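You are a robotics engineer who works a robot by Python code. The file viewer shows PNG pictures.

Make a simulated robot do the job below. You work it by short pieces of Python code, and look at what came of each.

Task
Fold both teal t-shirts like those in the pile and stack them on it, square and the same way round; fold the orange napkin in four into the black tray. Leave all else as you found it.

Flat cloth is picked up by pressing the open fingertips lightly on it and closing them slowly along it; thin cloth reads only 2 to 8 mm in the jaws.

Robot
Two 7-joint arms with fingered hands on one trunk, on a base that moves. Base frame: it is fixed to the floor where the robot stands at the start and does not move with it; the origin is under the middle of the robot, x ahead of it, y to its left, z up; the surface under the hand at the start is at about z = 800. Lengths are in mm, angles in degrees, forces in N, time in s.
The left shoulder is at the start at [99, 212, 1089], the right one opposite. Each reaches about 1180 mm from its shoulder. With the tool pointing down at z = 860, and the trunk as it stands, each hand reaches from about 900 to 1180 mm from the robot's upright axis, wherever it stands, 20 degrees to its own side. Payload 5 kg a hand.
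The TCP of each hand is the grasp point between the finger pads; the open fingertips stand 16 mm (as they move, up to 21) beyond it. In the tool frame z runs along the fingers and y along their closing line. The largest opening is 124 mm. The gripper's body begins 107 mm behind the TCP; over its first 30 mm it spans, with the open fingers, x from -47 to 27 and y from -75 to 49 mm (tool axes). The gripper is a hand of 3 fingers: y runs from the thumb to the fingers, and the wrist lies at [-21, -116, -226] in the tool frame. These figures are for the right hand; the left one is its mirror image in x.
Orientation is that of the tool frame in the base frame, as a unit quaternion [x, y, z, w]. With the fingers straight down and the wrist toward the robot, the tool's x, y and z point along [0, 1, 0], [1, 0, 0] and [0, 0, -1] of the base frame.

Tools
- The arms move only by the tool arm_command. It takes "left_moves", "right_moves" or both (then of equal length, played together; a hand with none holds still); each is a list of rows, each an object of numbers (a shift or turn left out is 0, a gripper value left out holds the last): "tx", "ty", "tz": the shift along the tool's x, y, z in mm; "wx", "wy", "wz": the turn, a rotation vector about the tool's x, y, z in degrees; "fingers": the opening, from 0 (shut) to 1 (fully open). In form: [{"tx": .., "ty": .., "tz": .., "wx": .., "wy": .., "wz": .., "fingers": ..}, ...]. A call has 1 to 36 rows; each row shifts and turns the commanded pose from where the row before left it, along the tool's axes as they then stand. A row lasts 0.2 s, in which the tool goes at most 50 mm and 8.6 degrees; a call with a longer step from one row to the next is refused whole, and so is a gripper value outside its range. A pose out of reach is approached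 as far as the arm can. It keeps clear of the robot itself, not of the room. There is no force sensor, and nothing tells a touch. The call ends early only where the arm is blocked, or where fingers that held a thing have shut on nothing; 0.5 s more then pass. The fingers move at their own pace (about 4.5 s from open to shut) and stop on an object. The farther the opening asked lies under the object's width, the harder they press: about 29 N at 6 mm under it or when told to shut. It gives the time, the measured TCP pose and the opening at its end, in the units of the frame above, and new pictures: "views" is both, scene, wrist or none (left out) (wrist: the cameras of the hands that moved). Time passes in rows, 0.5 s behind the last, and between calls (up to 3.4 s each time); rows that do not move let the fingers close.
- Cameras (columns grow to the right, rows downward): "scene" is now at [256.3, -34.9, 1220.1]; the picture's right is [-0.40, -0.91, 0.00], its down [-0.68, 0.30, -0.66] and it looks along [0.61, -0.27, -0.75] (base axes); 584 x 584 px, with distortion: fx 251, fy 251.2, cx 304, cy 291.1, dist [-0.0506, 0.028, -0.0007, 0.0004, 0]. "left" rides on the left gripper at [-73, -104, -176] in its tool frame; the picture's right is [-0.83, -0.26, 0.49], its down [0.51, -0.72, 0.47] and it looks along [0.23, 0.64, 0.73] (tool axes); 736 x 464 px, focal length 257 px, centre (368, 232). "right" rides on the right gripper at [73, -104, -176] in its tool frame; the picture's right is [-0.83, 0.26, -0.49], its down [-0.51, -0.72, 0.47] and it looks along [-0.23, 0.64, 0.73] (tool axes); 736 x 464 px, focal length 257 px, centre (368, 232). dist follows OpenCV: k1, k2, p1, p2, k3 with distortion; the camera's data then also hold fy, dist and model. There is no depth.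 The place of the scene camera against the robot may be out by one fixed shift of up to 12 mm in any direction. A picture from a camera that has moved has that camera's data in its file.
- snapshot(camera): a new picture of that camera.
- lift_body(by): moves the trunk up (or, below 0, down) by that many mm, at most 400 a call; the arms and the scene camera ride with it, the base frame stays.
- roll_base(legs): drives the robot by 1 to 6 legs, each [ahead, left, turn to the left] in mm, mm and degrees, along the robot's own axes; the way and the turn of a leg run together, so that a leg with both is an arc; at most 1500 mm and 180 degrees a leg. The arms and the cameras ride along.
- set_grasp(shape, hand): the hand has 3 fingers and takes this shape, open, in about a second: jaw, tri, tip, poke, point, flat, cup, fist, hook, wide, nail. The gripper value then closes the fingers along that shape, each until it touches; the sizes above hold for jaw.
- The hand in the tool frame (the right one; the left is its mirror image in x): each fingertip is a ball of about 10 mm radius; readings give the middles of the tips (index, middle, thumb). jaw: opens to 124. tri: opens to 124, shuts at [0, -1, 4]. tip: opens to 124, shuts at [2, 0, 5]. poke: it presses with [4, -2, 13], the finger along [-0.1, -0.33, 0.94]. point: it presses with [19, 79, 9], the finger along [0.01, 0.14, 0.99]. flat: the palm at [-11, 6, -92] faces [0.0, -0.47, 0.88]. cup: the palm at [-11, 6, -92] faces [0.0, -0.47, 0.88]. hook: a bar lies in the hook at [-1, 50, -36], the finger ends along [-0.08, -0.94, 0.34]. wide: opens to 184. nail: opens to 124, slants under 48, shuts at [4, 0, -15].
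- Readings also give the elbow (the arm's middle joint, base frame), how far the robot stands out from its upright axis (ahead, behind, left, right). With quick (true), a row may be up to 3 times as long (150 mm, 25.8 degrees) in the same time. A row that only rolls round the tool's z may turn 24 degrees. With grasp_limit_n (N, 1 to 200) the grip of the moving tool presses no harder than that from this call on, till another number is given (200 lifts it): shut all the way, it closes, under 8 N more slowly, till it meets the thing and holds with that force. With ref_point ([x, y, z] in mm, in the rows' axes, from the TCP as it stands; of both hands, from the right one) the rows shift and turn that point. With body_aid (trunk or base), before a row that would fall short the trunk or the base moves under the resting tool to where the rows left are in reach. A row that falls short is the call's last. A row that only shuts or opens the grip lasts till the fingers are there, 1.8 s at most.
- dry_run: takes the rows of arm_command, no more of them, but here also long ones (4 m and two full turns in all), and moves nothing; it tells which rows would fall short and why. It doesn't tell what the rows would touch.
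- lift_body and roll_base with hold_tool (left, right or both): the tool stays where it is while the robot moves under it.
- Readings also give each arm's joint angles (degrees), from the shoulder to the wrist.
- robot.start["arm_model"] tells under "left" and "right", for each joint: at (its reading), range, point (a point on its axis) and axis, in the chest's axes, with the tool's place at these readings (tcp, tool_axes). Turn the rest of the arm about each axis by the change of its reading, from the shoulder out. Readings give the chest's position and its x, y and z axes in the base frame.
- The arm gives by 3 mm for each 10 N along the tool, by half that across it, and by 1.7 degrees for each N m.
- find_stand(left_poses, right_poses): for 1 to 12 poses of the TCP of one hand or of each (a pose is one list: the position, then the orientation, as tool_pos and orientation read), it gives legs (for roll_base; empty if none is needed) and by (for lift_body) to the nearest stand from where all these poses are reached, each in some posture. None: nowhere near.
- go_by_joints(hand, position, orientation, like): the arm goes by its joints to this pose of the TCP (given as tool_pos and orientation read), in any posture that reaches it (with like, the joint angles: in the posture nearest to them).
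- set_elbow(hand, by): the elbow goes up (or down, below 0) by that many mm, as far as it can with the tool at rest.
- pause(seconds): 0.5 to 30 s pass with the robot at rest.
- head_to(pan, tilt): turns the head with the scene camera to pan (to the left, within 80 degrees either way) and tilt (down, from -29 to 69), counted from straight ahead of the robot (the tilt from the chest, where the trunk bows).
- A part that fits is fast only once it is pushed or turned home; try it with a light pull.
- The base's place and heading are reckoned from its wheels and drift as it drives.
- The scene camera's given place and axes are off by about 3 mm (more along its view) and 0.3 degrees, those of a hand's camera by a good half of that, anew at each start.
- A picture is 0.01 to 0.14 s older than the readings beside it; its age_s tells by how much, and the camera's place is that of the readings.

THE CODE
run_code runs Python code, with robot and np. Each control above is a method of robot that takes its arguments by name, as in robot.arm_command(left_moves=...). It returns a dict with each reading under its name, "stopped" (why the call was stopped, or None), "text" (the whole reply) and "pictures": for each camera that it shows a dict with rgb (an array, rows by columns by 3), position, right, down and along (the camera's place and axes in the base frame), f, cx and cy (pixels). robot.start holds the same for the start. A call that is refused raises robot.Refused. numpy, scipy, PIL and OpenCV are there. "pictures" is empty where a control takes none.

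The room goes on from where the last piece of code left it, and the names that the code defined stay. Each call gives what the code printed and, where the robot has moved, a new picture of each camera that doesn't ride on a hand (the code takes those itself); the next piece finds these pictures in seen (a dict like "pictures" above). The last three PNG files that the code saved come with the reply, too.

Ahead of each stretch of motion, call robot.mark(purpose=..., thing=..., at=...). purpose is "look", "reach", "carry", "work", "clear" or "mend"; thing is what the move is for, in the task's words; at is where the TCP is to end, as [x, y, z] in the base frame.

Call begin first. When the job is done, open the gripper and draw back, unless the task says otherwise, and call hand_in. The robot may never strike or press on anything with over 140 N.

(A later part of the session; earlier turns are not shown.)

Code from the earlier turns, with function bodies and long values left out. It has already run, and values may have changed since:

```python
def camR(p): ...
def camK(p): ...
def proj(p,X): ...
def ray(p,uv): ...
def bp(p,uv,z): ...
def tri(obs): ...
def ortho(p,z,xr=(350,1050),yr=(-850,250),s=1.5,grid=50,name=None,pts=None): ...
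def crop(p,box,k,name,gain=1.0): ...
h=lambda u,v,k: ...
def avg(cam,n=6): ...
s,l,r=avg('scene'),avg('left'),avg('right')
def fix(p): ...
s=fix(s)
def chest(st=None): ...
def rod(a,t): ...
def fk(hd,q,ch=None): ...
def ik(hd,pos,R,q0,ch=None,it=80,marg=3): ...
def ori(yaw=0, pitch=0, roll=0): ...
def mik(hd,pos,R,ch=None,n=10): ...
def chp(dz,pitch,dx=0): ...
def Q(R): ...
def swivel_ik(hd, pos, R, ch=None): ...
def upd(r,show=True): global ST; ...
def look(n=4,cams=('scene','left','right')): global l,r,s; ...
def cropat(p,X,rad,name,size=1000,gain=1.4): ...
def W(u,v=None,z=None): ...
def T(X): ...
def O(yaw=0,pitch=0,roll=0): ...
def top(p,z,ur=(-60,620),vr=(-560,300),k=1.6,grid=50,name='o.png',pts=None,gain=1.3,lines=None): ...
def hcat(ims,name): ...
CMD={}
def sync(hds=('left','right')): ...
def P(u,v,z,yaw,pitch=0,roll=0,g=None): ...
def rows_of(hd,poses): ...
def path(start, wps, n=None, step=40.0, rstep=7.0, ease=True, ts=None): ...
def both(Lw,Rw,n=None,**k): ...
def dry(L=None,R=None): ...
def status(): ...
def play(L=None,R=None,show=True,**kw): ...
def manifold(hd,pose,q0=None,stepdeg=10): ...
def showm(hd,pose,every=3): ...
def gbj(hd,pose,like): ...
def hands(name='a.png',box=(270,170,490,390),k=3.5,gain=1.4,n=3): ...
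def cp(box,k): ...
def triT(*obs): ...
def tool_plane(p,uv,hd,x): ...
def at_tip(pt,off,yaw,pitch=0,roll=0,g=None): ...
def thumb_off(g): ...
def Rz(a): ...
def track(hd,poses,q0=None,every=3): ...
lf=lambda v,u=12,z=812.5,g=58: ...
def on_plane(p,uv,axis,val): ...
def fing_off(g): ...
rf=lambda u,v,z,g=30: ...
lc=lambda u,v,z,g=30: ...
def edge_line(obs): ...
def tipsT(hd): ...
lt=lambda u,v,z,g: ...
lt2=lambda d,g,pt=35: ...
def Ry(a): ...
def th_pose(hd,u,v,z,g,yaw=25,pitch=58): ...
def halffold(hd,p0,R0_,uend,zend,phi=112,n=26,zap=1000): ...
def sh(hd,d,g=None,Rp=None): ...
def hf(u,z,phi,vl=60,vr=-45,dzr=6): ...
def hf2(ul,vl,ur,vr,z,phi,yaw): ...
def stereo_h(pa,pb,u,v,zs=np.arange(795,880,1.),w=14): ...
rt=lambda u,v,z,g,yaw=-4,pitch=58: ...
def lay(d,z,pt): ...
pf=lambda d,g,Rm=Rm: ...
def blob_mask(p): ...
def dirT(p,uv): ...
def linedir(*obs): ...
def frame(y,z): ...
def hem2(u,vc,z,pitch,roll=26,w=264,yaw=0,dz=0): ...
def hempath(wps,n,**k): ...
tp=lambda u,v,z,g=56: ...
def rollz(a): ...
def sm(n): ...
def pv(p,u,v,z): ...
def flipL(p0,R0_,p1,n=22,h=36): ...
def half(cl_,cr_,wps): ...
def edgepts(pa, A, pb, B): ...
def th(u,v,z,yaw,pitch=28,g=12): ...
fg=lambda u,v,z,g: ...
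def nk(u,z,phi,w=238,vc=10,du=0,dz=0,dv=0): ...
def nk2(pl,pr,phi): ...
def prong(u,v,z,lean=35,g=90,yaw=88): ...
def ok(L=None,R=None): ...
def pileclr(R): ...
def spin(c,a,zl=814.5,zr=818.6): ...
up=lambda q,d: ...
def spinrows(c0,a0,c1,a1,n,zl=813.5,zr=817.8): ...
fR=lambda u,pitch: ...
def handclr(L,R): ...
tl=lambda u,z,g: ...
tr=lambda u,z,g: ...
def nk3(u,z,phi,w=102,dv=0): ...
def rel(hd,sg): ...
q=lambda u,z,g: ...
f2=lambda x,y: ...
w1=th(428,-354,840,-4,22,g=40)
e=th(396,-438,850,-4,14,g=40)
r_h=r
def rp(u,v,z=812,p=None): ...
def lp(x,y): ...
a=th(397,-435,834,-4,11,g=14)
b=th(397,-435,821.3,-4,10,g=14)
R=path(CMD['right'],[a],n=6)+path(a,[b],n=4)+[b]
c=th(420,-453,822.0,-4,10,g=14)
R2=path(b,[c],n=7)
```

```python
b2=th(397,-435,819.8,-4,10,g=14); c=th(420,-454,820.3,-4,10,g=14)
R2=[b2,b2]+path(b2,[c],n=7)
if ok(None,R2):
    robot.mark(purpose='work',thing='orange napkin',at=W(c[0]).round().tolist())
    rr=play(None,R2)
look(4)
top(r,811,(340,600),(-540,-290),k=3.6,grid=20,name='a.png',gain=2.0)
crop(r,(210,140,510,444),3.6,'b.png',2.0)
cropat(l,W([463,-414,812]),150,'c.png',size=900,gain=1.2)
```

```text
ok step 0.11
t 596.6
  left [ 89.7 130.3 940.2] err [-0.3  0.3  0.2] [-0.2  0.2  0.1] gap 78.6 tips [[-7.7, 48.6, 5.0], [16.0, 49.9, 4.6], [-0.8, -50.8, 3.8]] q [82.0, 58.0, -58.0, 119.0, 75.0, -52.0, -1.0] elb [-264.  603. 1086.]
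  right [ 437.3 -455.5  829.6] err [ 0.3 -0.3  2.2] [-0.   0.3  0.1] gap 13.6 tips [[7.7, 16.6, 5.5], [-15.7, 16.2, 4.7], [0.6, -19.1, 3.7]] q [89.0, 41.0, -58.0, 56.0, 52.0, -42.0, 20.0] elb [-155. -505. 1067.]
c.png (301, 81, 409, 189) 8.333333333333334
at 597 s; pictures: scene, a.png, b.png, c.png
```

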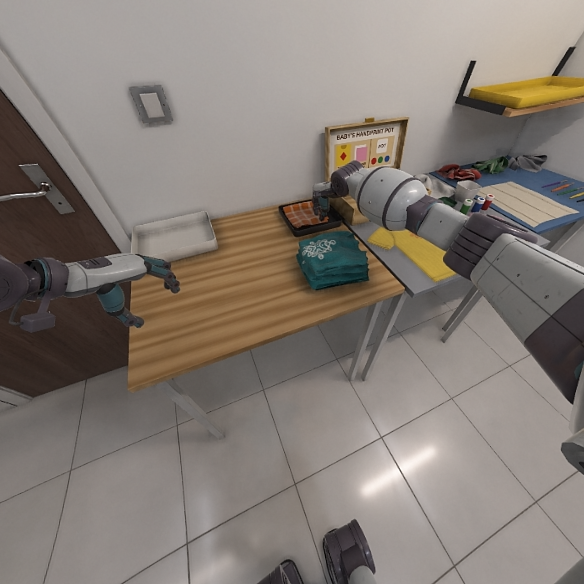

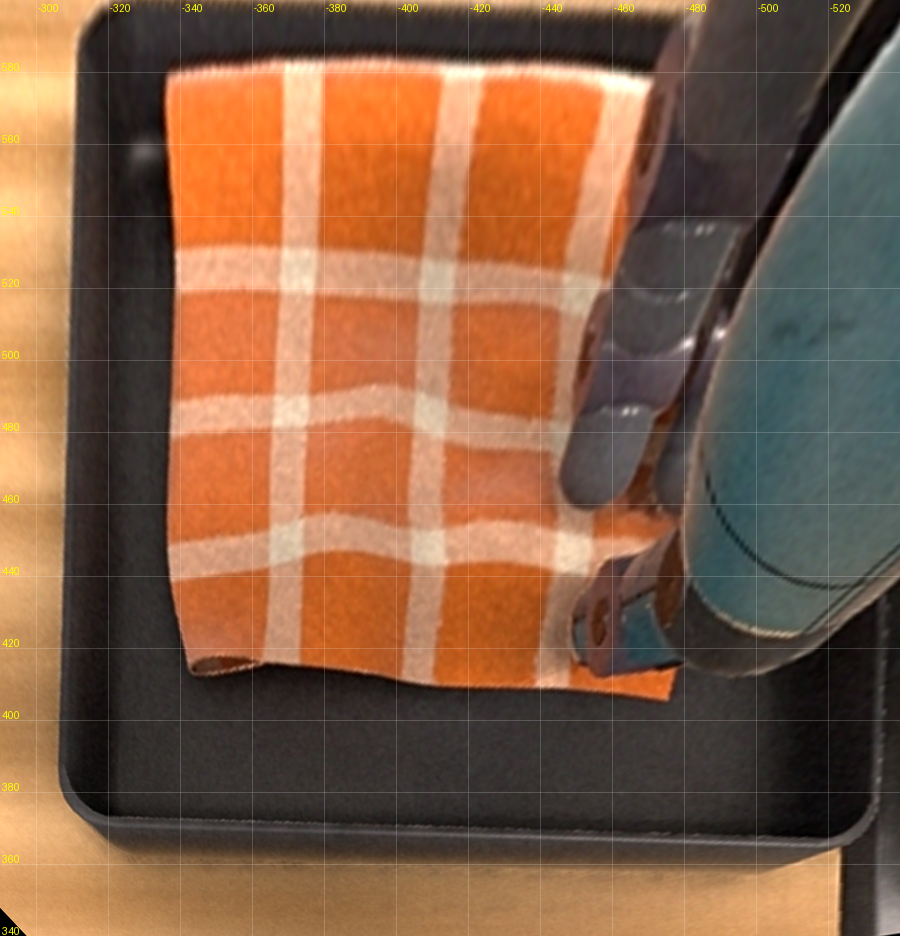

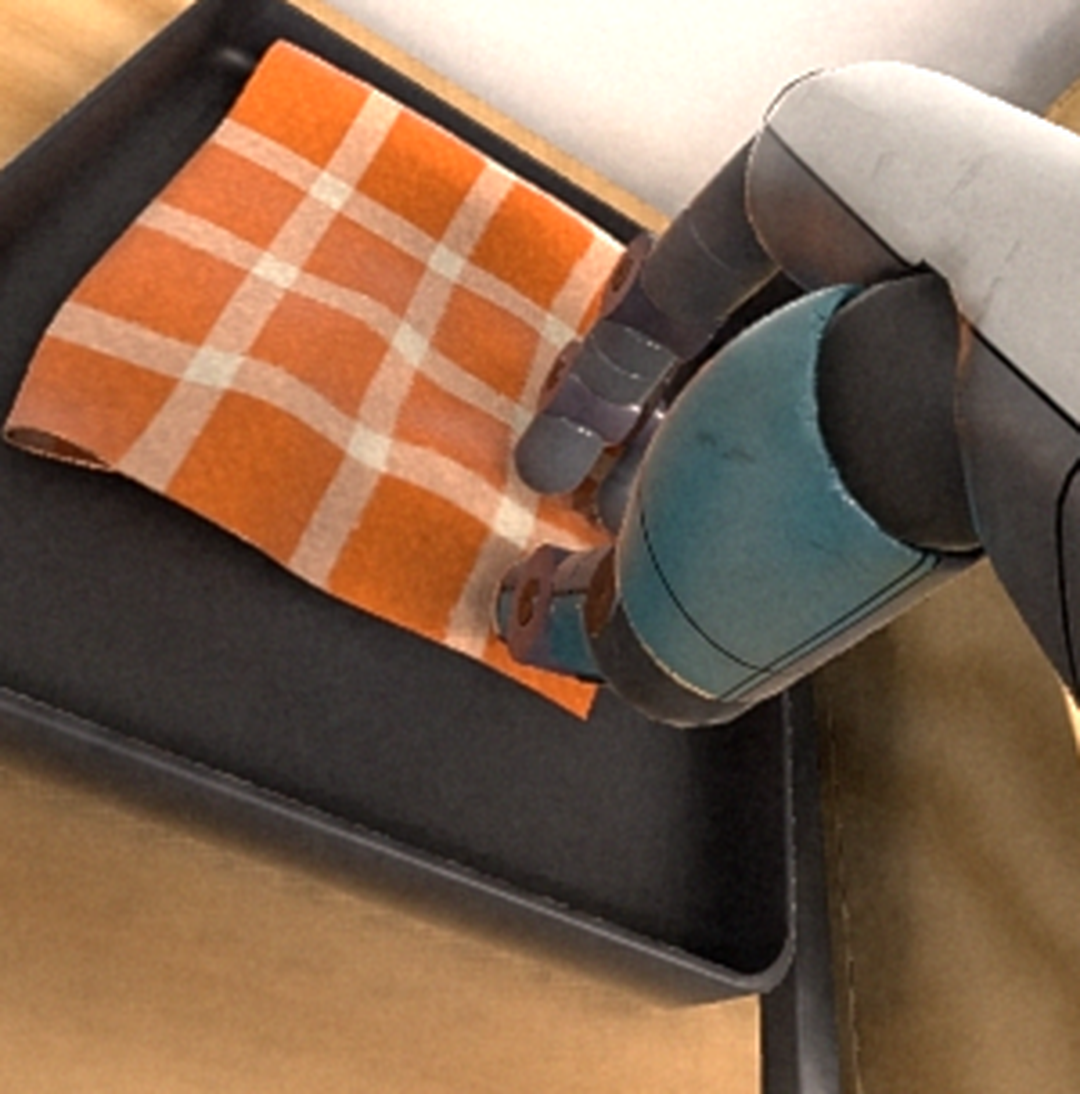

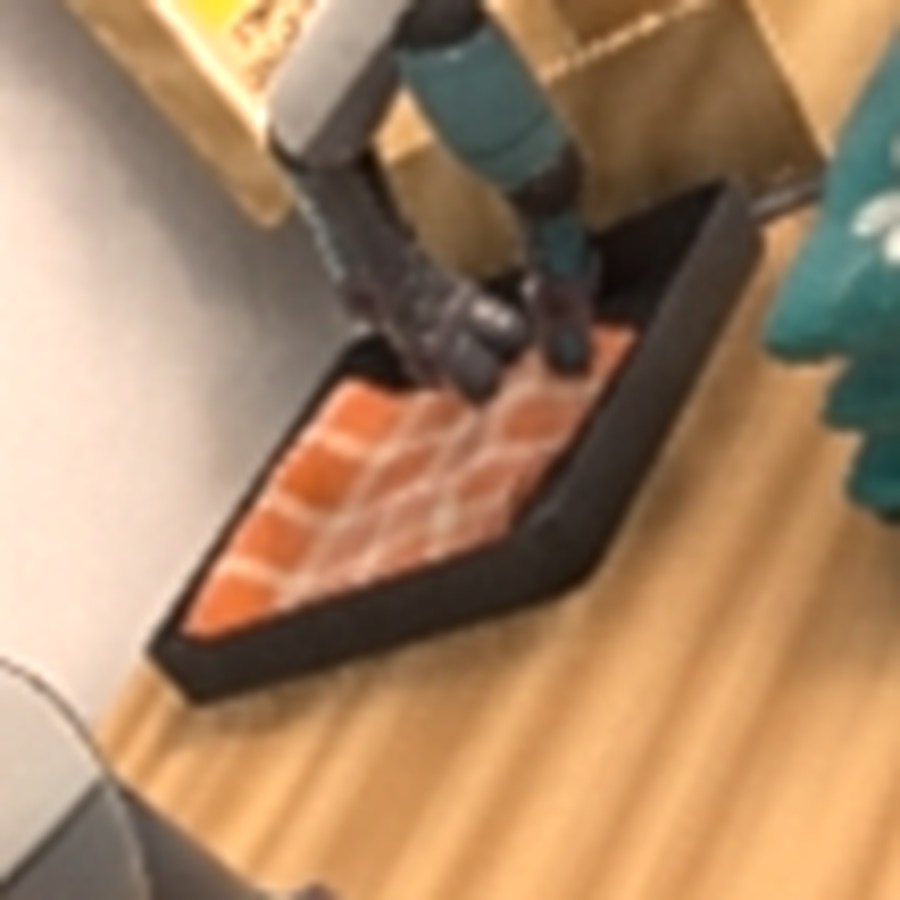

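```python
d=th(420,-454,820.3,-4,3,g=14); e=th(400,-459,820.3,0,3,g=14)
R=path(CMD['right'],[d],n=3)+[d]+path(d,[e],n=7)
print(pileclr(R))
if ok(None,R):
    robot.mark(purpose='work',thing='orange napkin',at=W(e[0]).round().tolist())
    rr=play(None,R)
look(4)
top(r,811,(340,600),(-540,-290),k=3.6,grid=20,name='a.png',gain=2.0)
crop(r,(210,140,510,444),3.6,'b.png',2.0)
cropat(l,W([463,-414,812]),150,'c.png',size=900,gain=1.2)
```

```text
64
ok step 0.43
t 599.1
  left [ 89.9 130.2 940.2] err [-0.1  0.2  0.2] [-0.2  0.2  0.1] gap 78.6 tips [[-7.7, 48.6, 5.0], [16.0, 49.9, 4.6], [-0.8, -50.8, 3.8]] q [82.0, 59.0, -58.0, 119.0, 75.0, -52.0, -1.0] elb [-264.  603. 1086.]
  right [ 419.3 -458.7  826.6] err [1.5 0.3 1.4] [-0.3 -0.2 -0. ] gap 8.3 tips [[7.9, 11.9, 4.4], [-16.6, 13.0, 4.9], [0.3, -12.9, 3.2]] q [90.0, 41.0, -58.0, 54.0, 59.0, -49.0, 10.0] elb [-150. -502. 1074.]
c.png (301, 81, 409, 189) 8.333333333333334
at 599 s; pictures: scene, a.png, b.png, c.png
```

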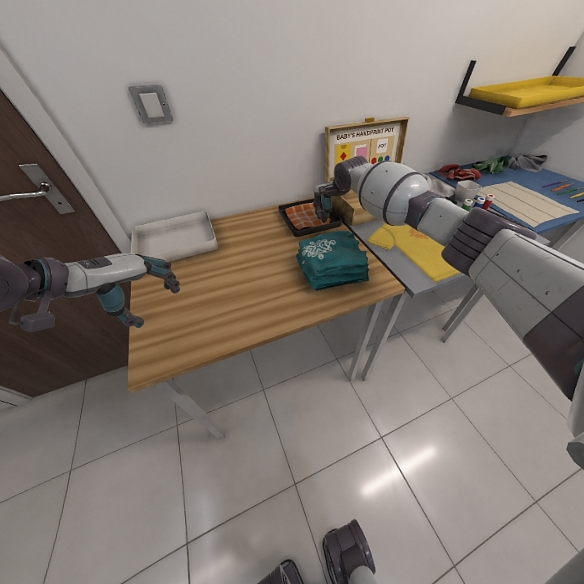

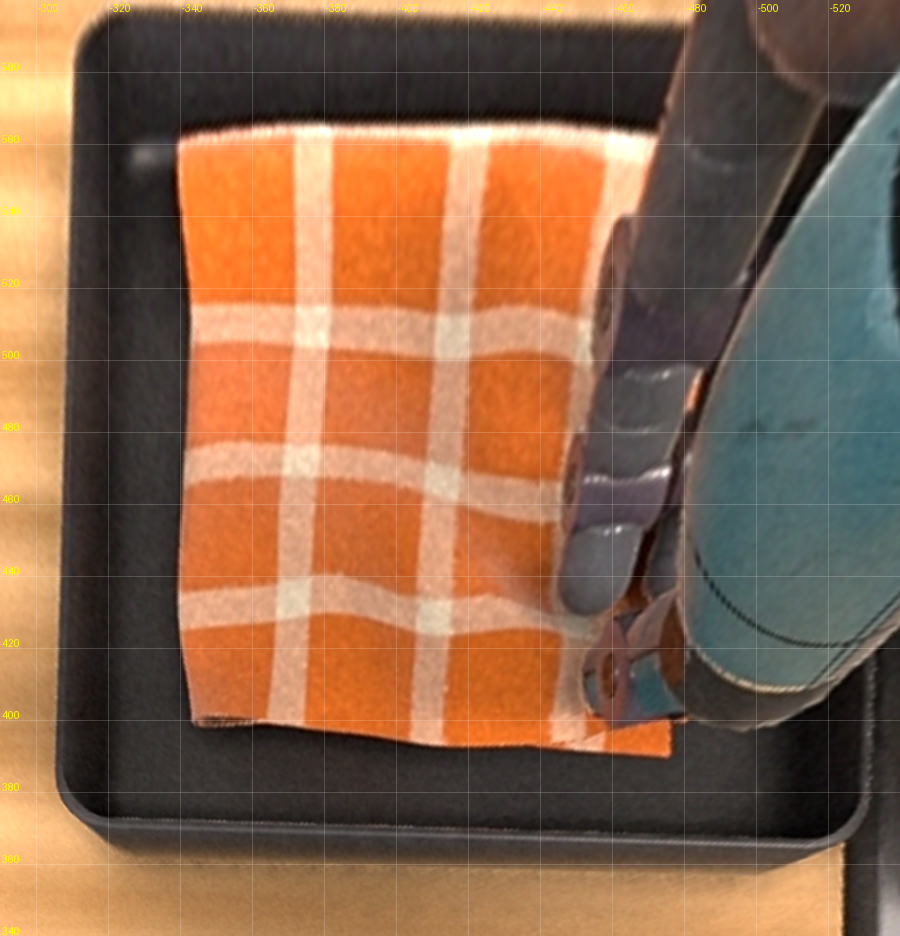

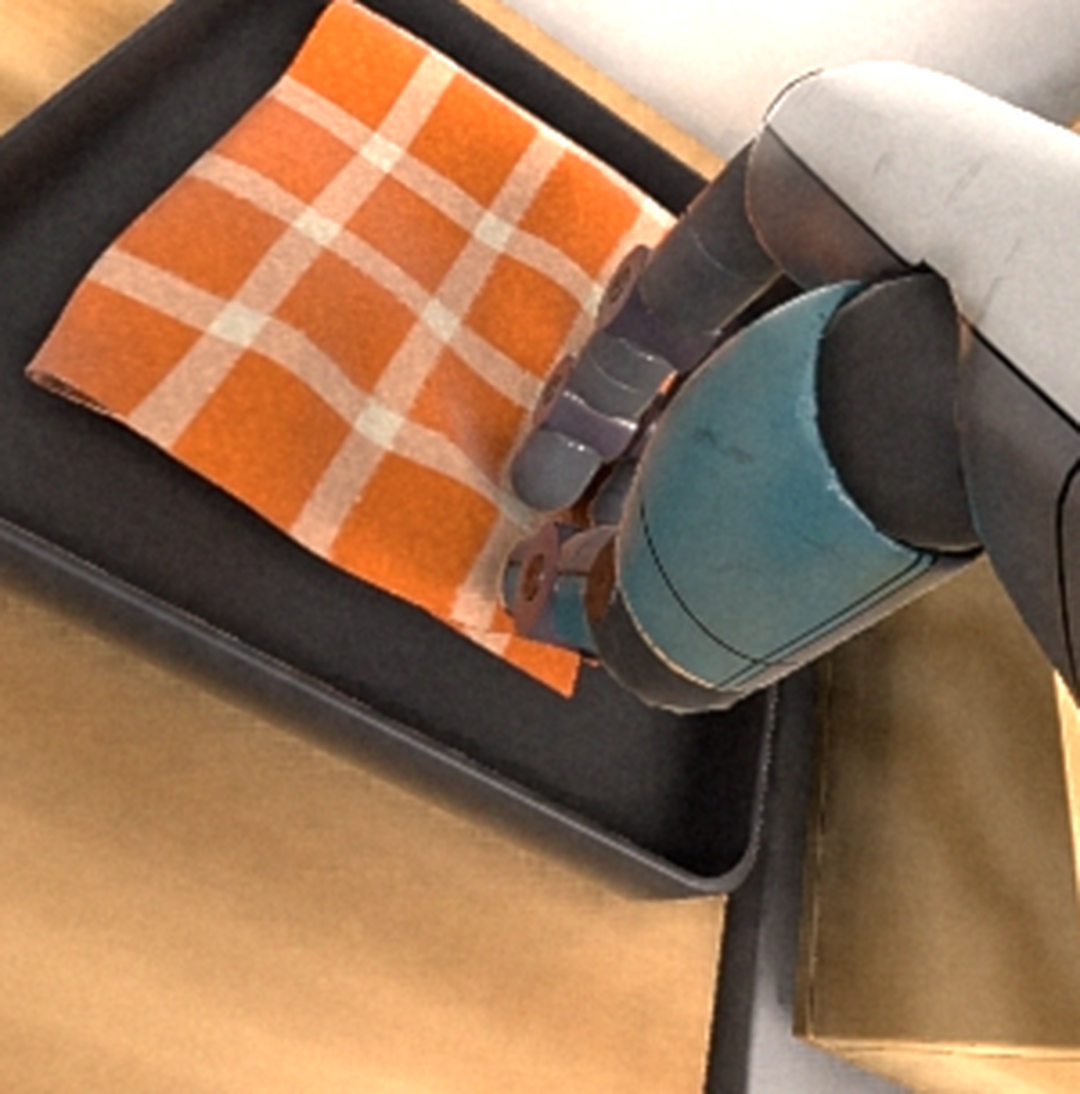

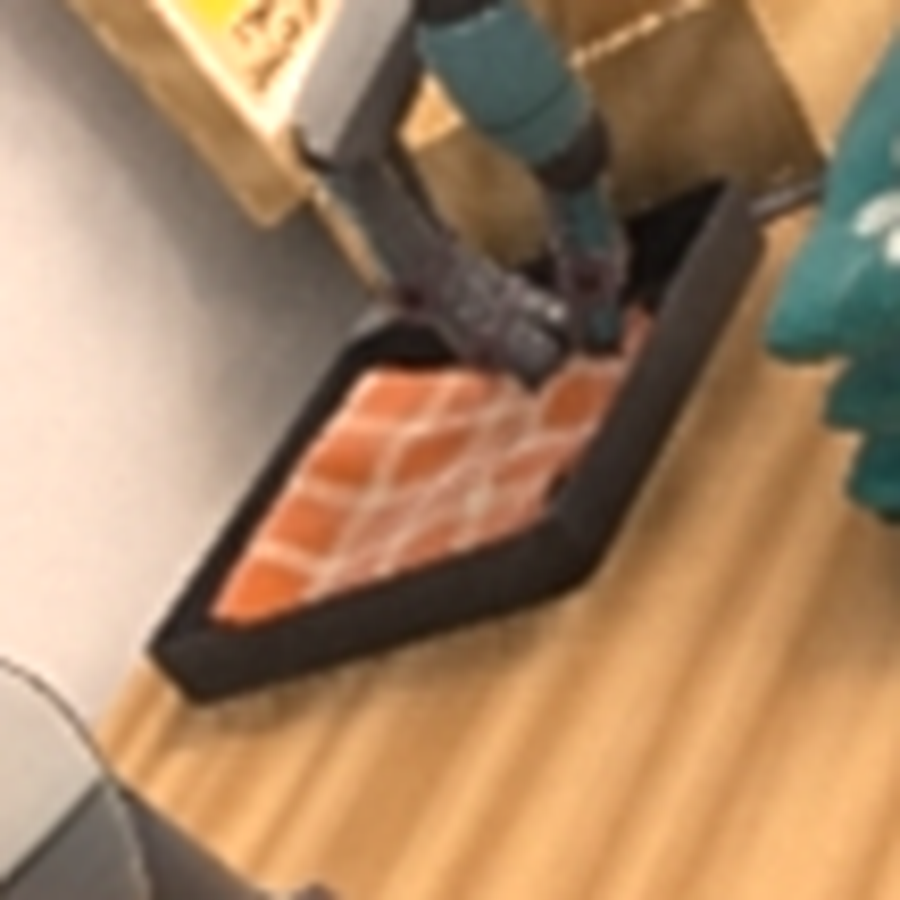

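```python
p0,R0,_=CMD['right']
a=(p0+[0,0,3],R0,24); b=(p0+[0,0,12],R0,24)
e=P(405,-470,895,0,6,g=60)
R=[(p0+[0,0,1.5],R0,24),a,(p0+[0,0,6],R0,24),b]+path(b,[e],n=5)
print(pileclr(R))
if ok(None,R):
    robot.mark(purpose='clear',thing='orange napkin',at=W(e[0]).round().tolist())
    rr=play(None,R)
look(4)
top(r,811,(340,600),(-540,-290),k=3.6,grid=20,name='a.png',gain=2.0)
cropat(r,W([463,-414,812]),130,'b.png',size=1100,gain=2.0)
cropat(l,W([463,-414,812]),150,'c.png',size=900,gain=1.2)
```

```text
68
ok step 0.33
t 601.4
  left [ 90.2 130.2 940. ] err [0.2 0.2 0. ] [-0.2  0.2  0.1] gap 78.6 tips [[-7.7, 48.6, 5.0], [16.0, 49.9, 4.6], [-0.8, -50.8, 3.8]] q [82.0, 59.0, -58.0, 119.0, 75.0, -52.0, -1.0] elb [-264.  603. 1086.]
  right [ 405.7 -470.1  895.1] err [ 0.7 -0.1  0.1] [-0.1 -0.1 -0. ] gap 58.4 tips [[7.8, 38.7, 5.1], [-15.5, 39.4, 4.9], [-0.5, -40.9, 3.2]] q [90.0, 48.0, -56.0, 65.0, 57.0, -48.0, 16.0] elb [-184. -546. 1090.]
b.png (167, 125, 429, 387) 4.198473282442748
c.png (301, 81, 409, 189) 8.333333333333334
at 601 s; pictures: scene, a.png, b.png, c.png
```

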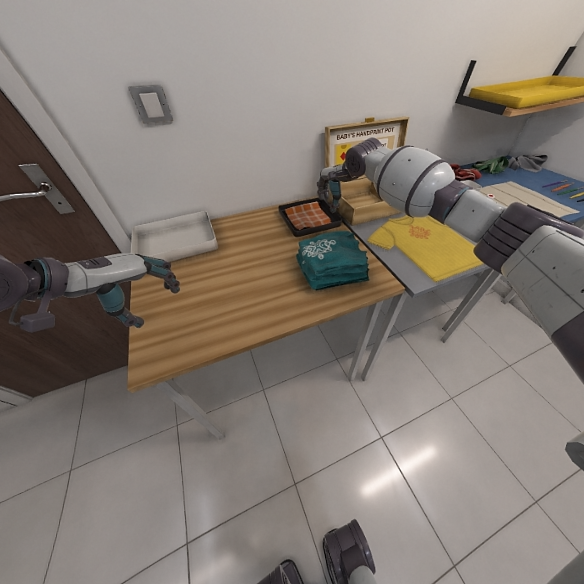

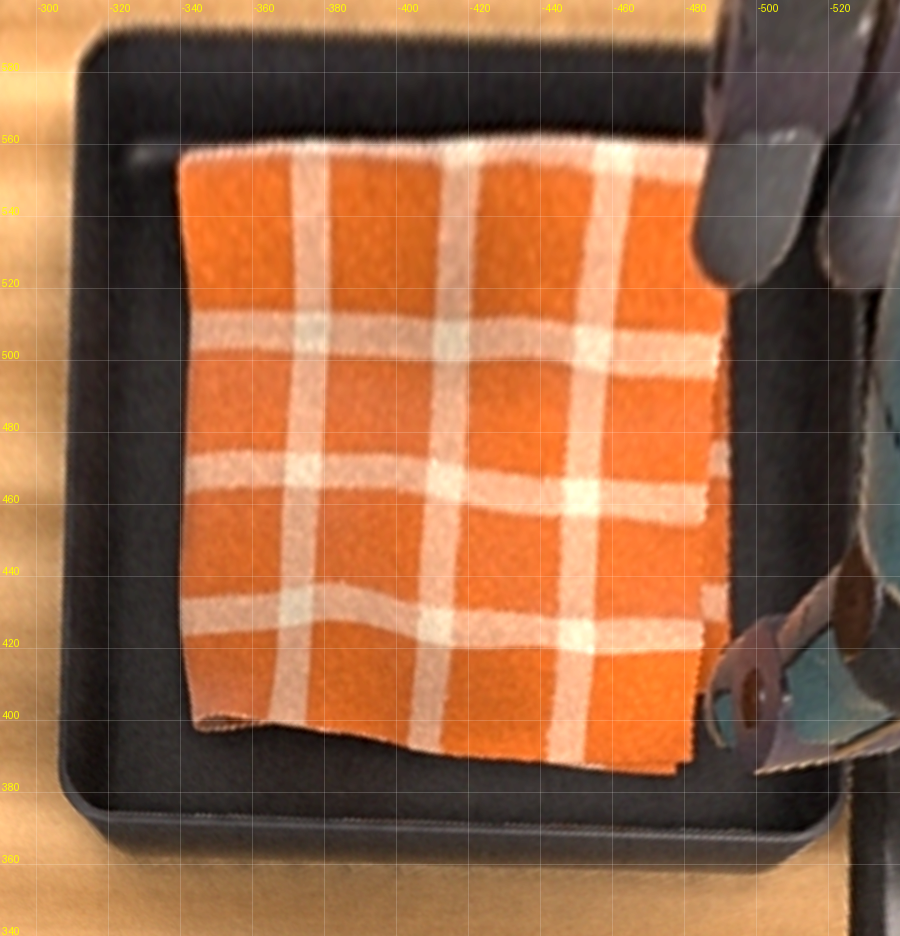

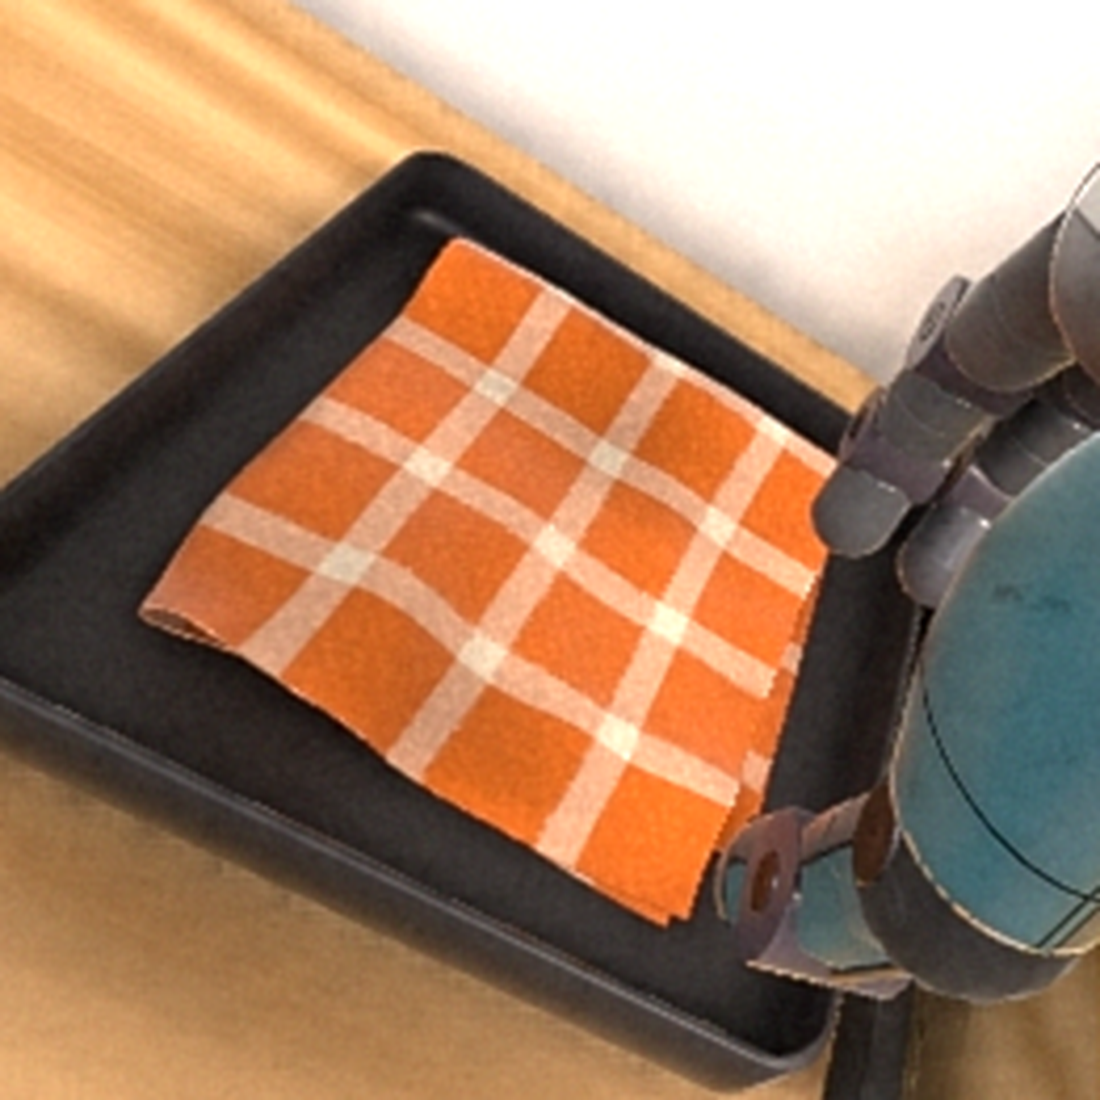

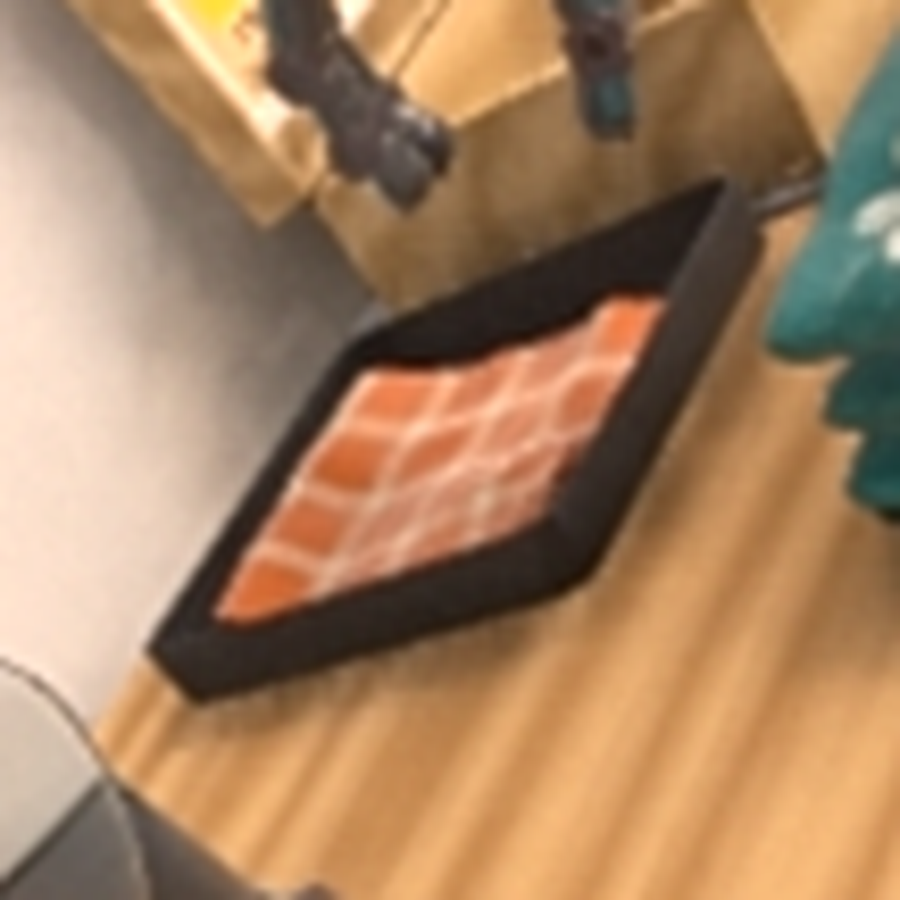

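```python
look(12,('right','scene'))
top(r,810,(370,510),(-520,-440),k=8,grid=10,name='a.png',gain=2.2)
top(r,811,(370,470),(-440,-320),k=8,grid=10,name='b.png',gain=2.6)
top(s,812,(340,600),(-540,-290),k=3.6,grid=20,name='c.png',gain=1.4)
```

```text
at 601 s; pictures: a.png, b.png, c.png
```

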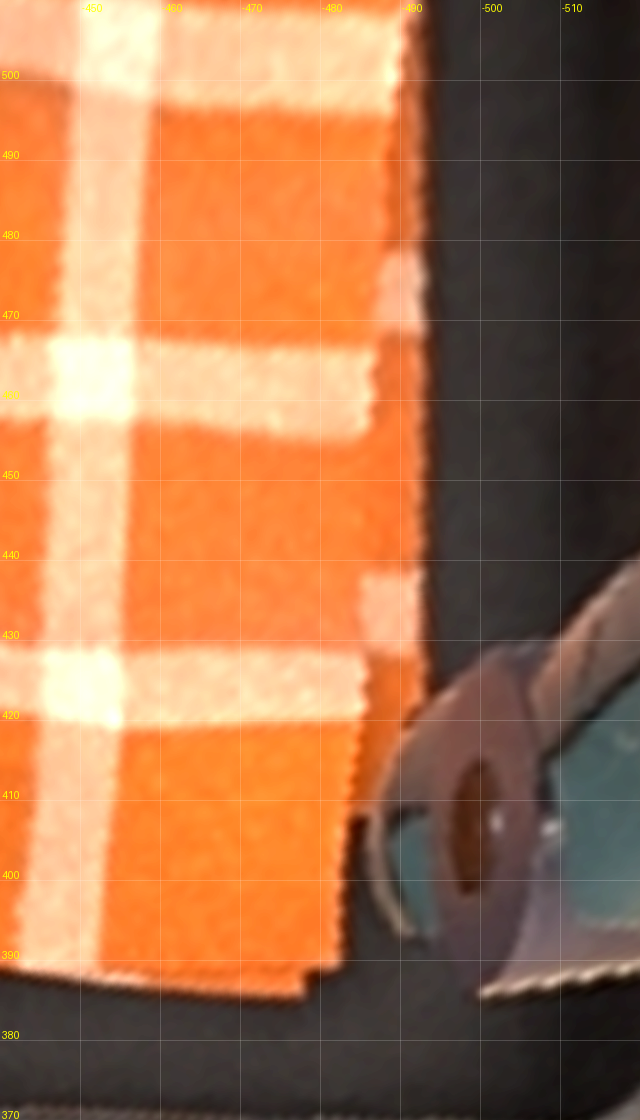

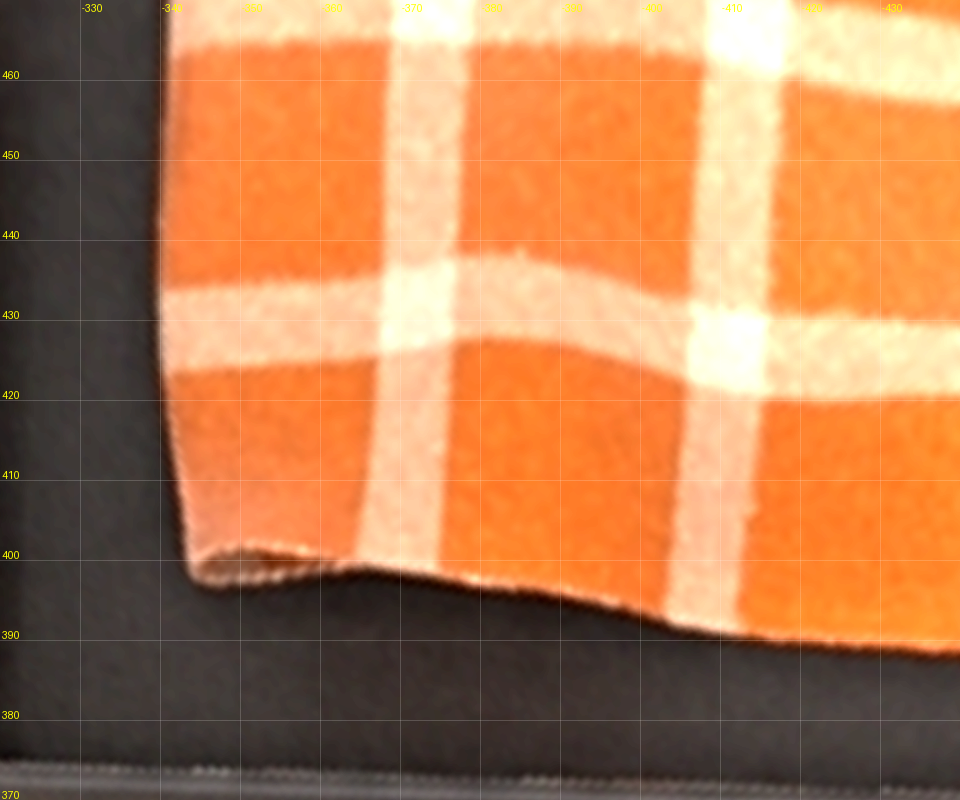

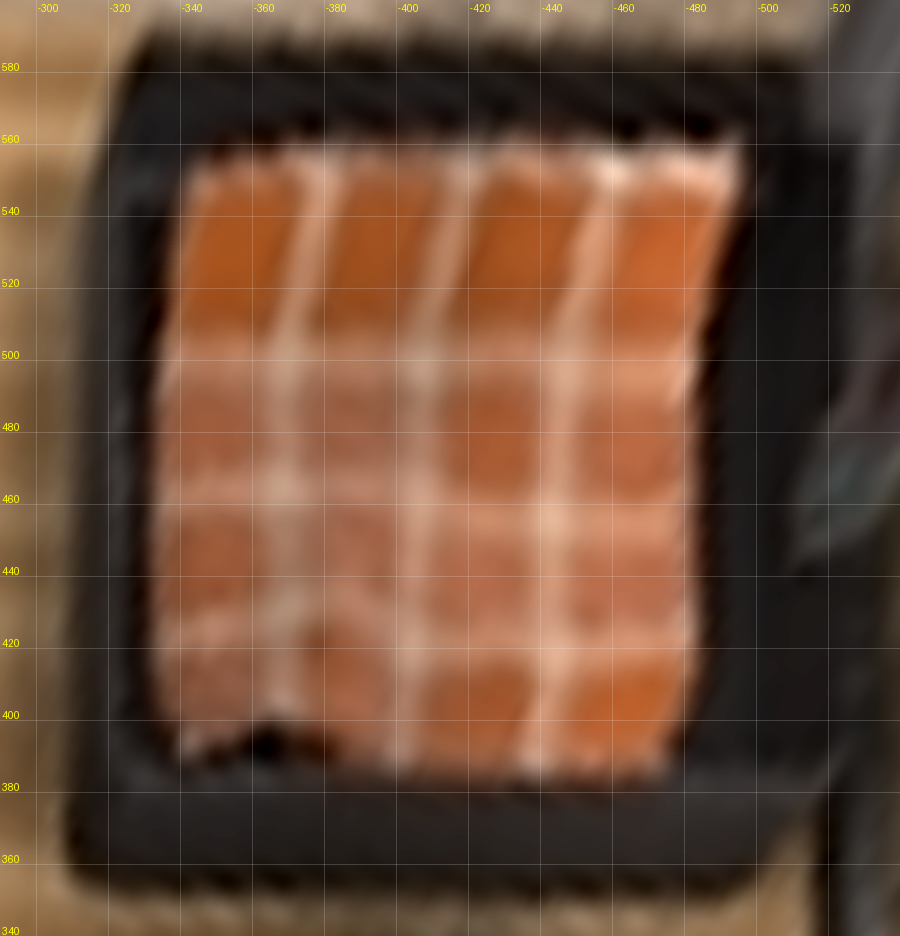

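```python
a=th(393.5,-448,836,-2,10,g=18); b=th(393.5,-448,819.8,-2,10,g=18)
R=path(CMD['right'],[a],n=6)+path(a,[b],n=5)+[b]
c=th(408,-450,820.0,-2,10,g=18)
R2=path(b,[c],n=5)
print(pileclr(R+R2))
if ok(None,R+R2):
    robot.mark(purpose='reach',thing='orange napkin',at=W(b[0]).round().tolist())
    rr=play(None,R)
    if not rr['stopped']:
        robot.mark(purpose='work',thing='orange napkin',at=W(c[0]).round().tolist())
        rr=play(None,R2)
look(4)
top(r,811,(340,600),(-540,-290),k=3.6,grid=20,name='a.png',gain=2.0)
crop(r,(210,140,510,444),3.6,'b.png',2.0)
cropat(l,W([463,-414,812]),150,'c.png',size=900,gain=1.2)
```

```text
39
ok step 0.24
t 603.9
  left [ 89.7 130.1 940.3] err [-0.3  0.1  0.3] [-0.2  0.2  0.1] gap 78.6 tips [[-7.7, 48.6, 5.0], [16.0, 49.9, 4.6], [-0.8, -50.8, 3.8]] q [82.0, 59.0, -58.0, 119.0, 75.0, -52.0, -1.0] elb [-264.  603. 1086.]
  right [ 412.3 -448.6  830.4] err [0.2 0.  2.2] [0.1 0.1 0.3] gap 17.6 tips [[8.5, 18.0, 5.4], [-16.0, 18.3, 5.5], [0.2, -19.1, 3.0]] q [85.0, 46.0, -57.0, 65.0, 49.0, -40.0, 24.0] elb [-188. -534. 1057.]
t 605.2
  left [ 89.6 130.2 940.3] err [-0.4  0.2  0.3] [-0.2  0.2  0.1] gap 78.6 tips [[-7.7, 48.6, 5.0], [16.0, 49.9, 4.6], [-0.8, -50.8, 3.8]] q [82.0, 59.0, -58.0, 119.0, 75.0, -52.0, -1.0] elb [-264.  603. 1086.]
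  right [ 426.3 -450.   831. ] err [-0.3  0.6  2.6] [0.1 0.2 0.4] gap 16.8 tips [[8.5, 18.0, 5.4], [-16.0, 18.3, 5.5], [-0.1, -20.3, 4.0]] q [86.0, 44.0, -57.0, 61.0, 51.0, -40.0, 21.0] elb [-175. -522. 1059.]
c.png (301, 81, 409, 189) 8.333333333333334
at 605 s; pictures: scene, a.png, b.png, c.png
```

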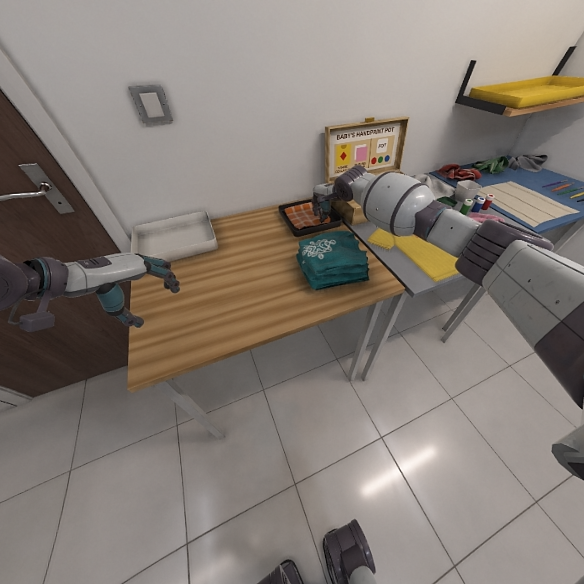

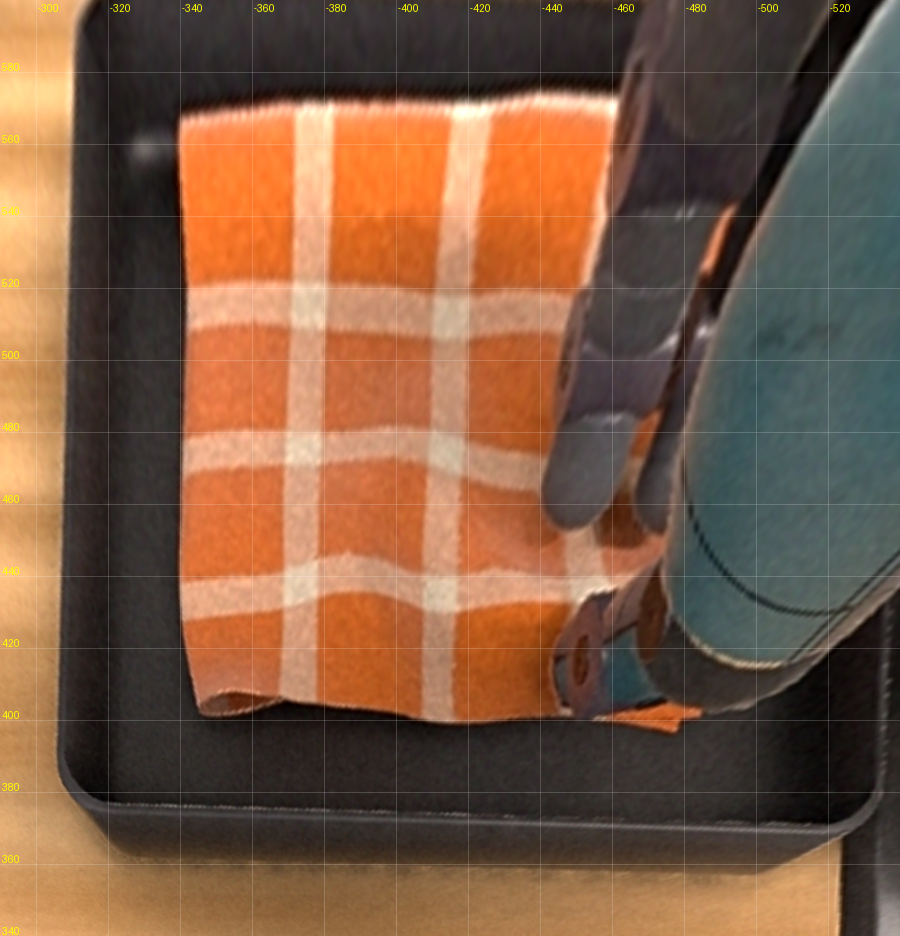

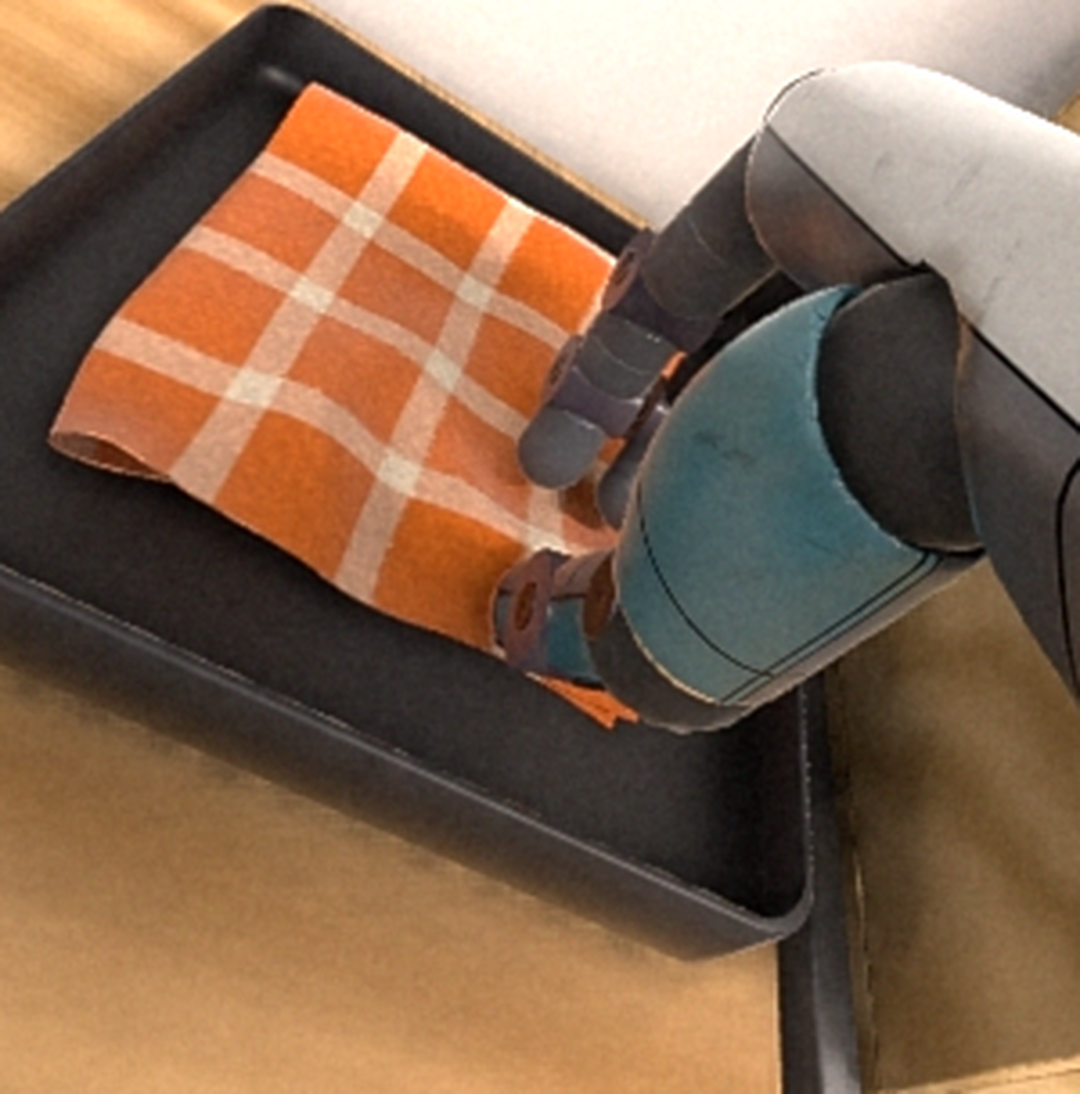

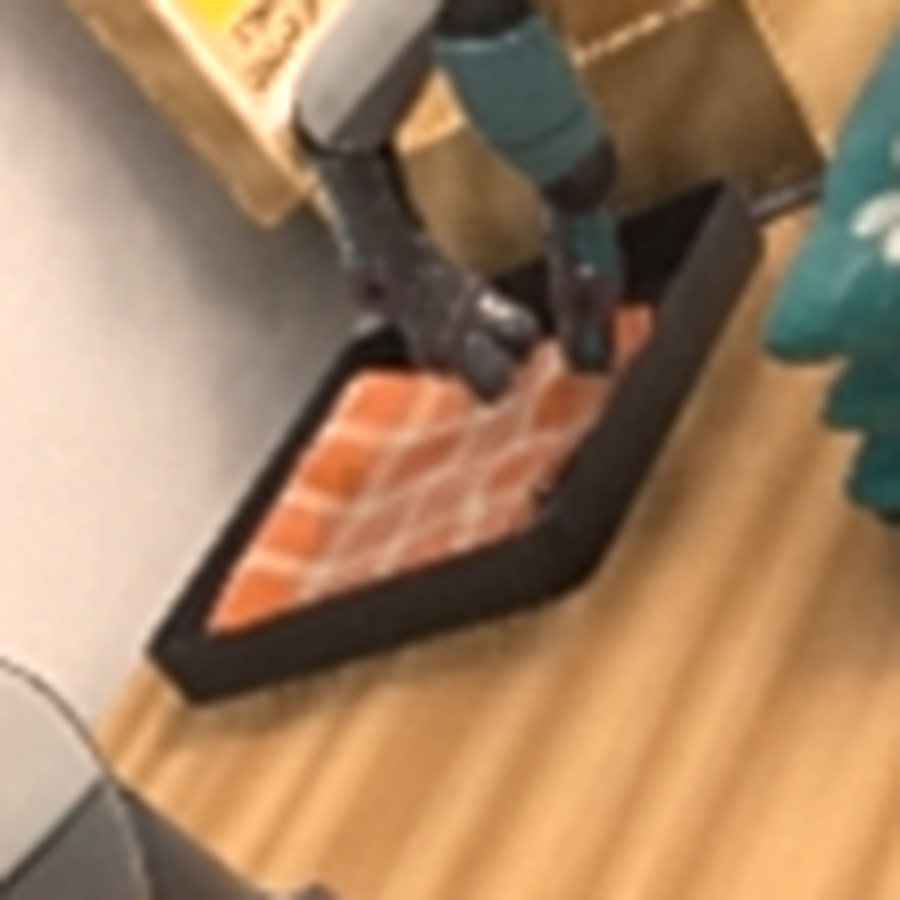

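```python
a=th(411,-450,820.0,-2,4,g=18)
R=path(CMD['right'],[a],n=4)+[a]
for g in [22,26,30,34,38,42,46,50]:
    R.append(th(411,-450,820.0,-2,np.degrees(np.arcsin(2.6/(g+22))),g=g))
print(pileclr(R))
if ok(None,R):
    robot.mark(purpose='work',thing='orange napkin',at=W(R[-1][0]).round().tolist())
    rr=play(None,R)
look(4)
top(r,811,(340,600),(-540,-290),k=3.6,grid=20,name='a.png',gain=2.0)
crop(r,(210,140,510,444),3.6,'b.png',2.0)
cropat(l,W([463,-414,812]),150,'c.png',size=900,gain=1.2)
```

```text
46
ok step 0.24
t 608.3
  left [ 89.9 130.1 940.2] err [-0.1  0.1  0.2] [-0.2  0.2  0.1] gap 78.6 tips [[-7.7, 48.6, 5.0], [16.0, 49.9, 4.6], [-0.8, -50.8, 3.8]] q [82.0, 59.0, -58.0, 119.0, 75.0, -52.0, -1.0] elb [-264.  603. 1086.]
  right [ 447.1 -451.4  829.5] err [ 0.6 -0.2  2.3] [0.1 0.  0. ] gap 52.3 tips [[9.0, 33.9, 5.0], [-15.3, 35.1, 5.4], [-0.4, -40.3, 4.5]] q [92.0, 38.0, -58.0, 48.0, 58.0, -46.0, 10.0] elb [-130. -480. 1076.]
c.png (301, 81, 409, 189) 8.333333333333334
at 608 s; pictures: scene, a.png, b.png, c.png
```

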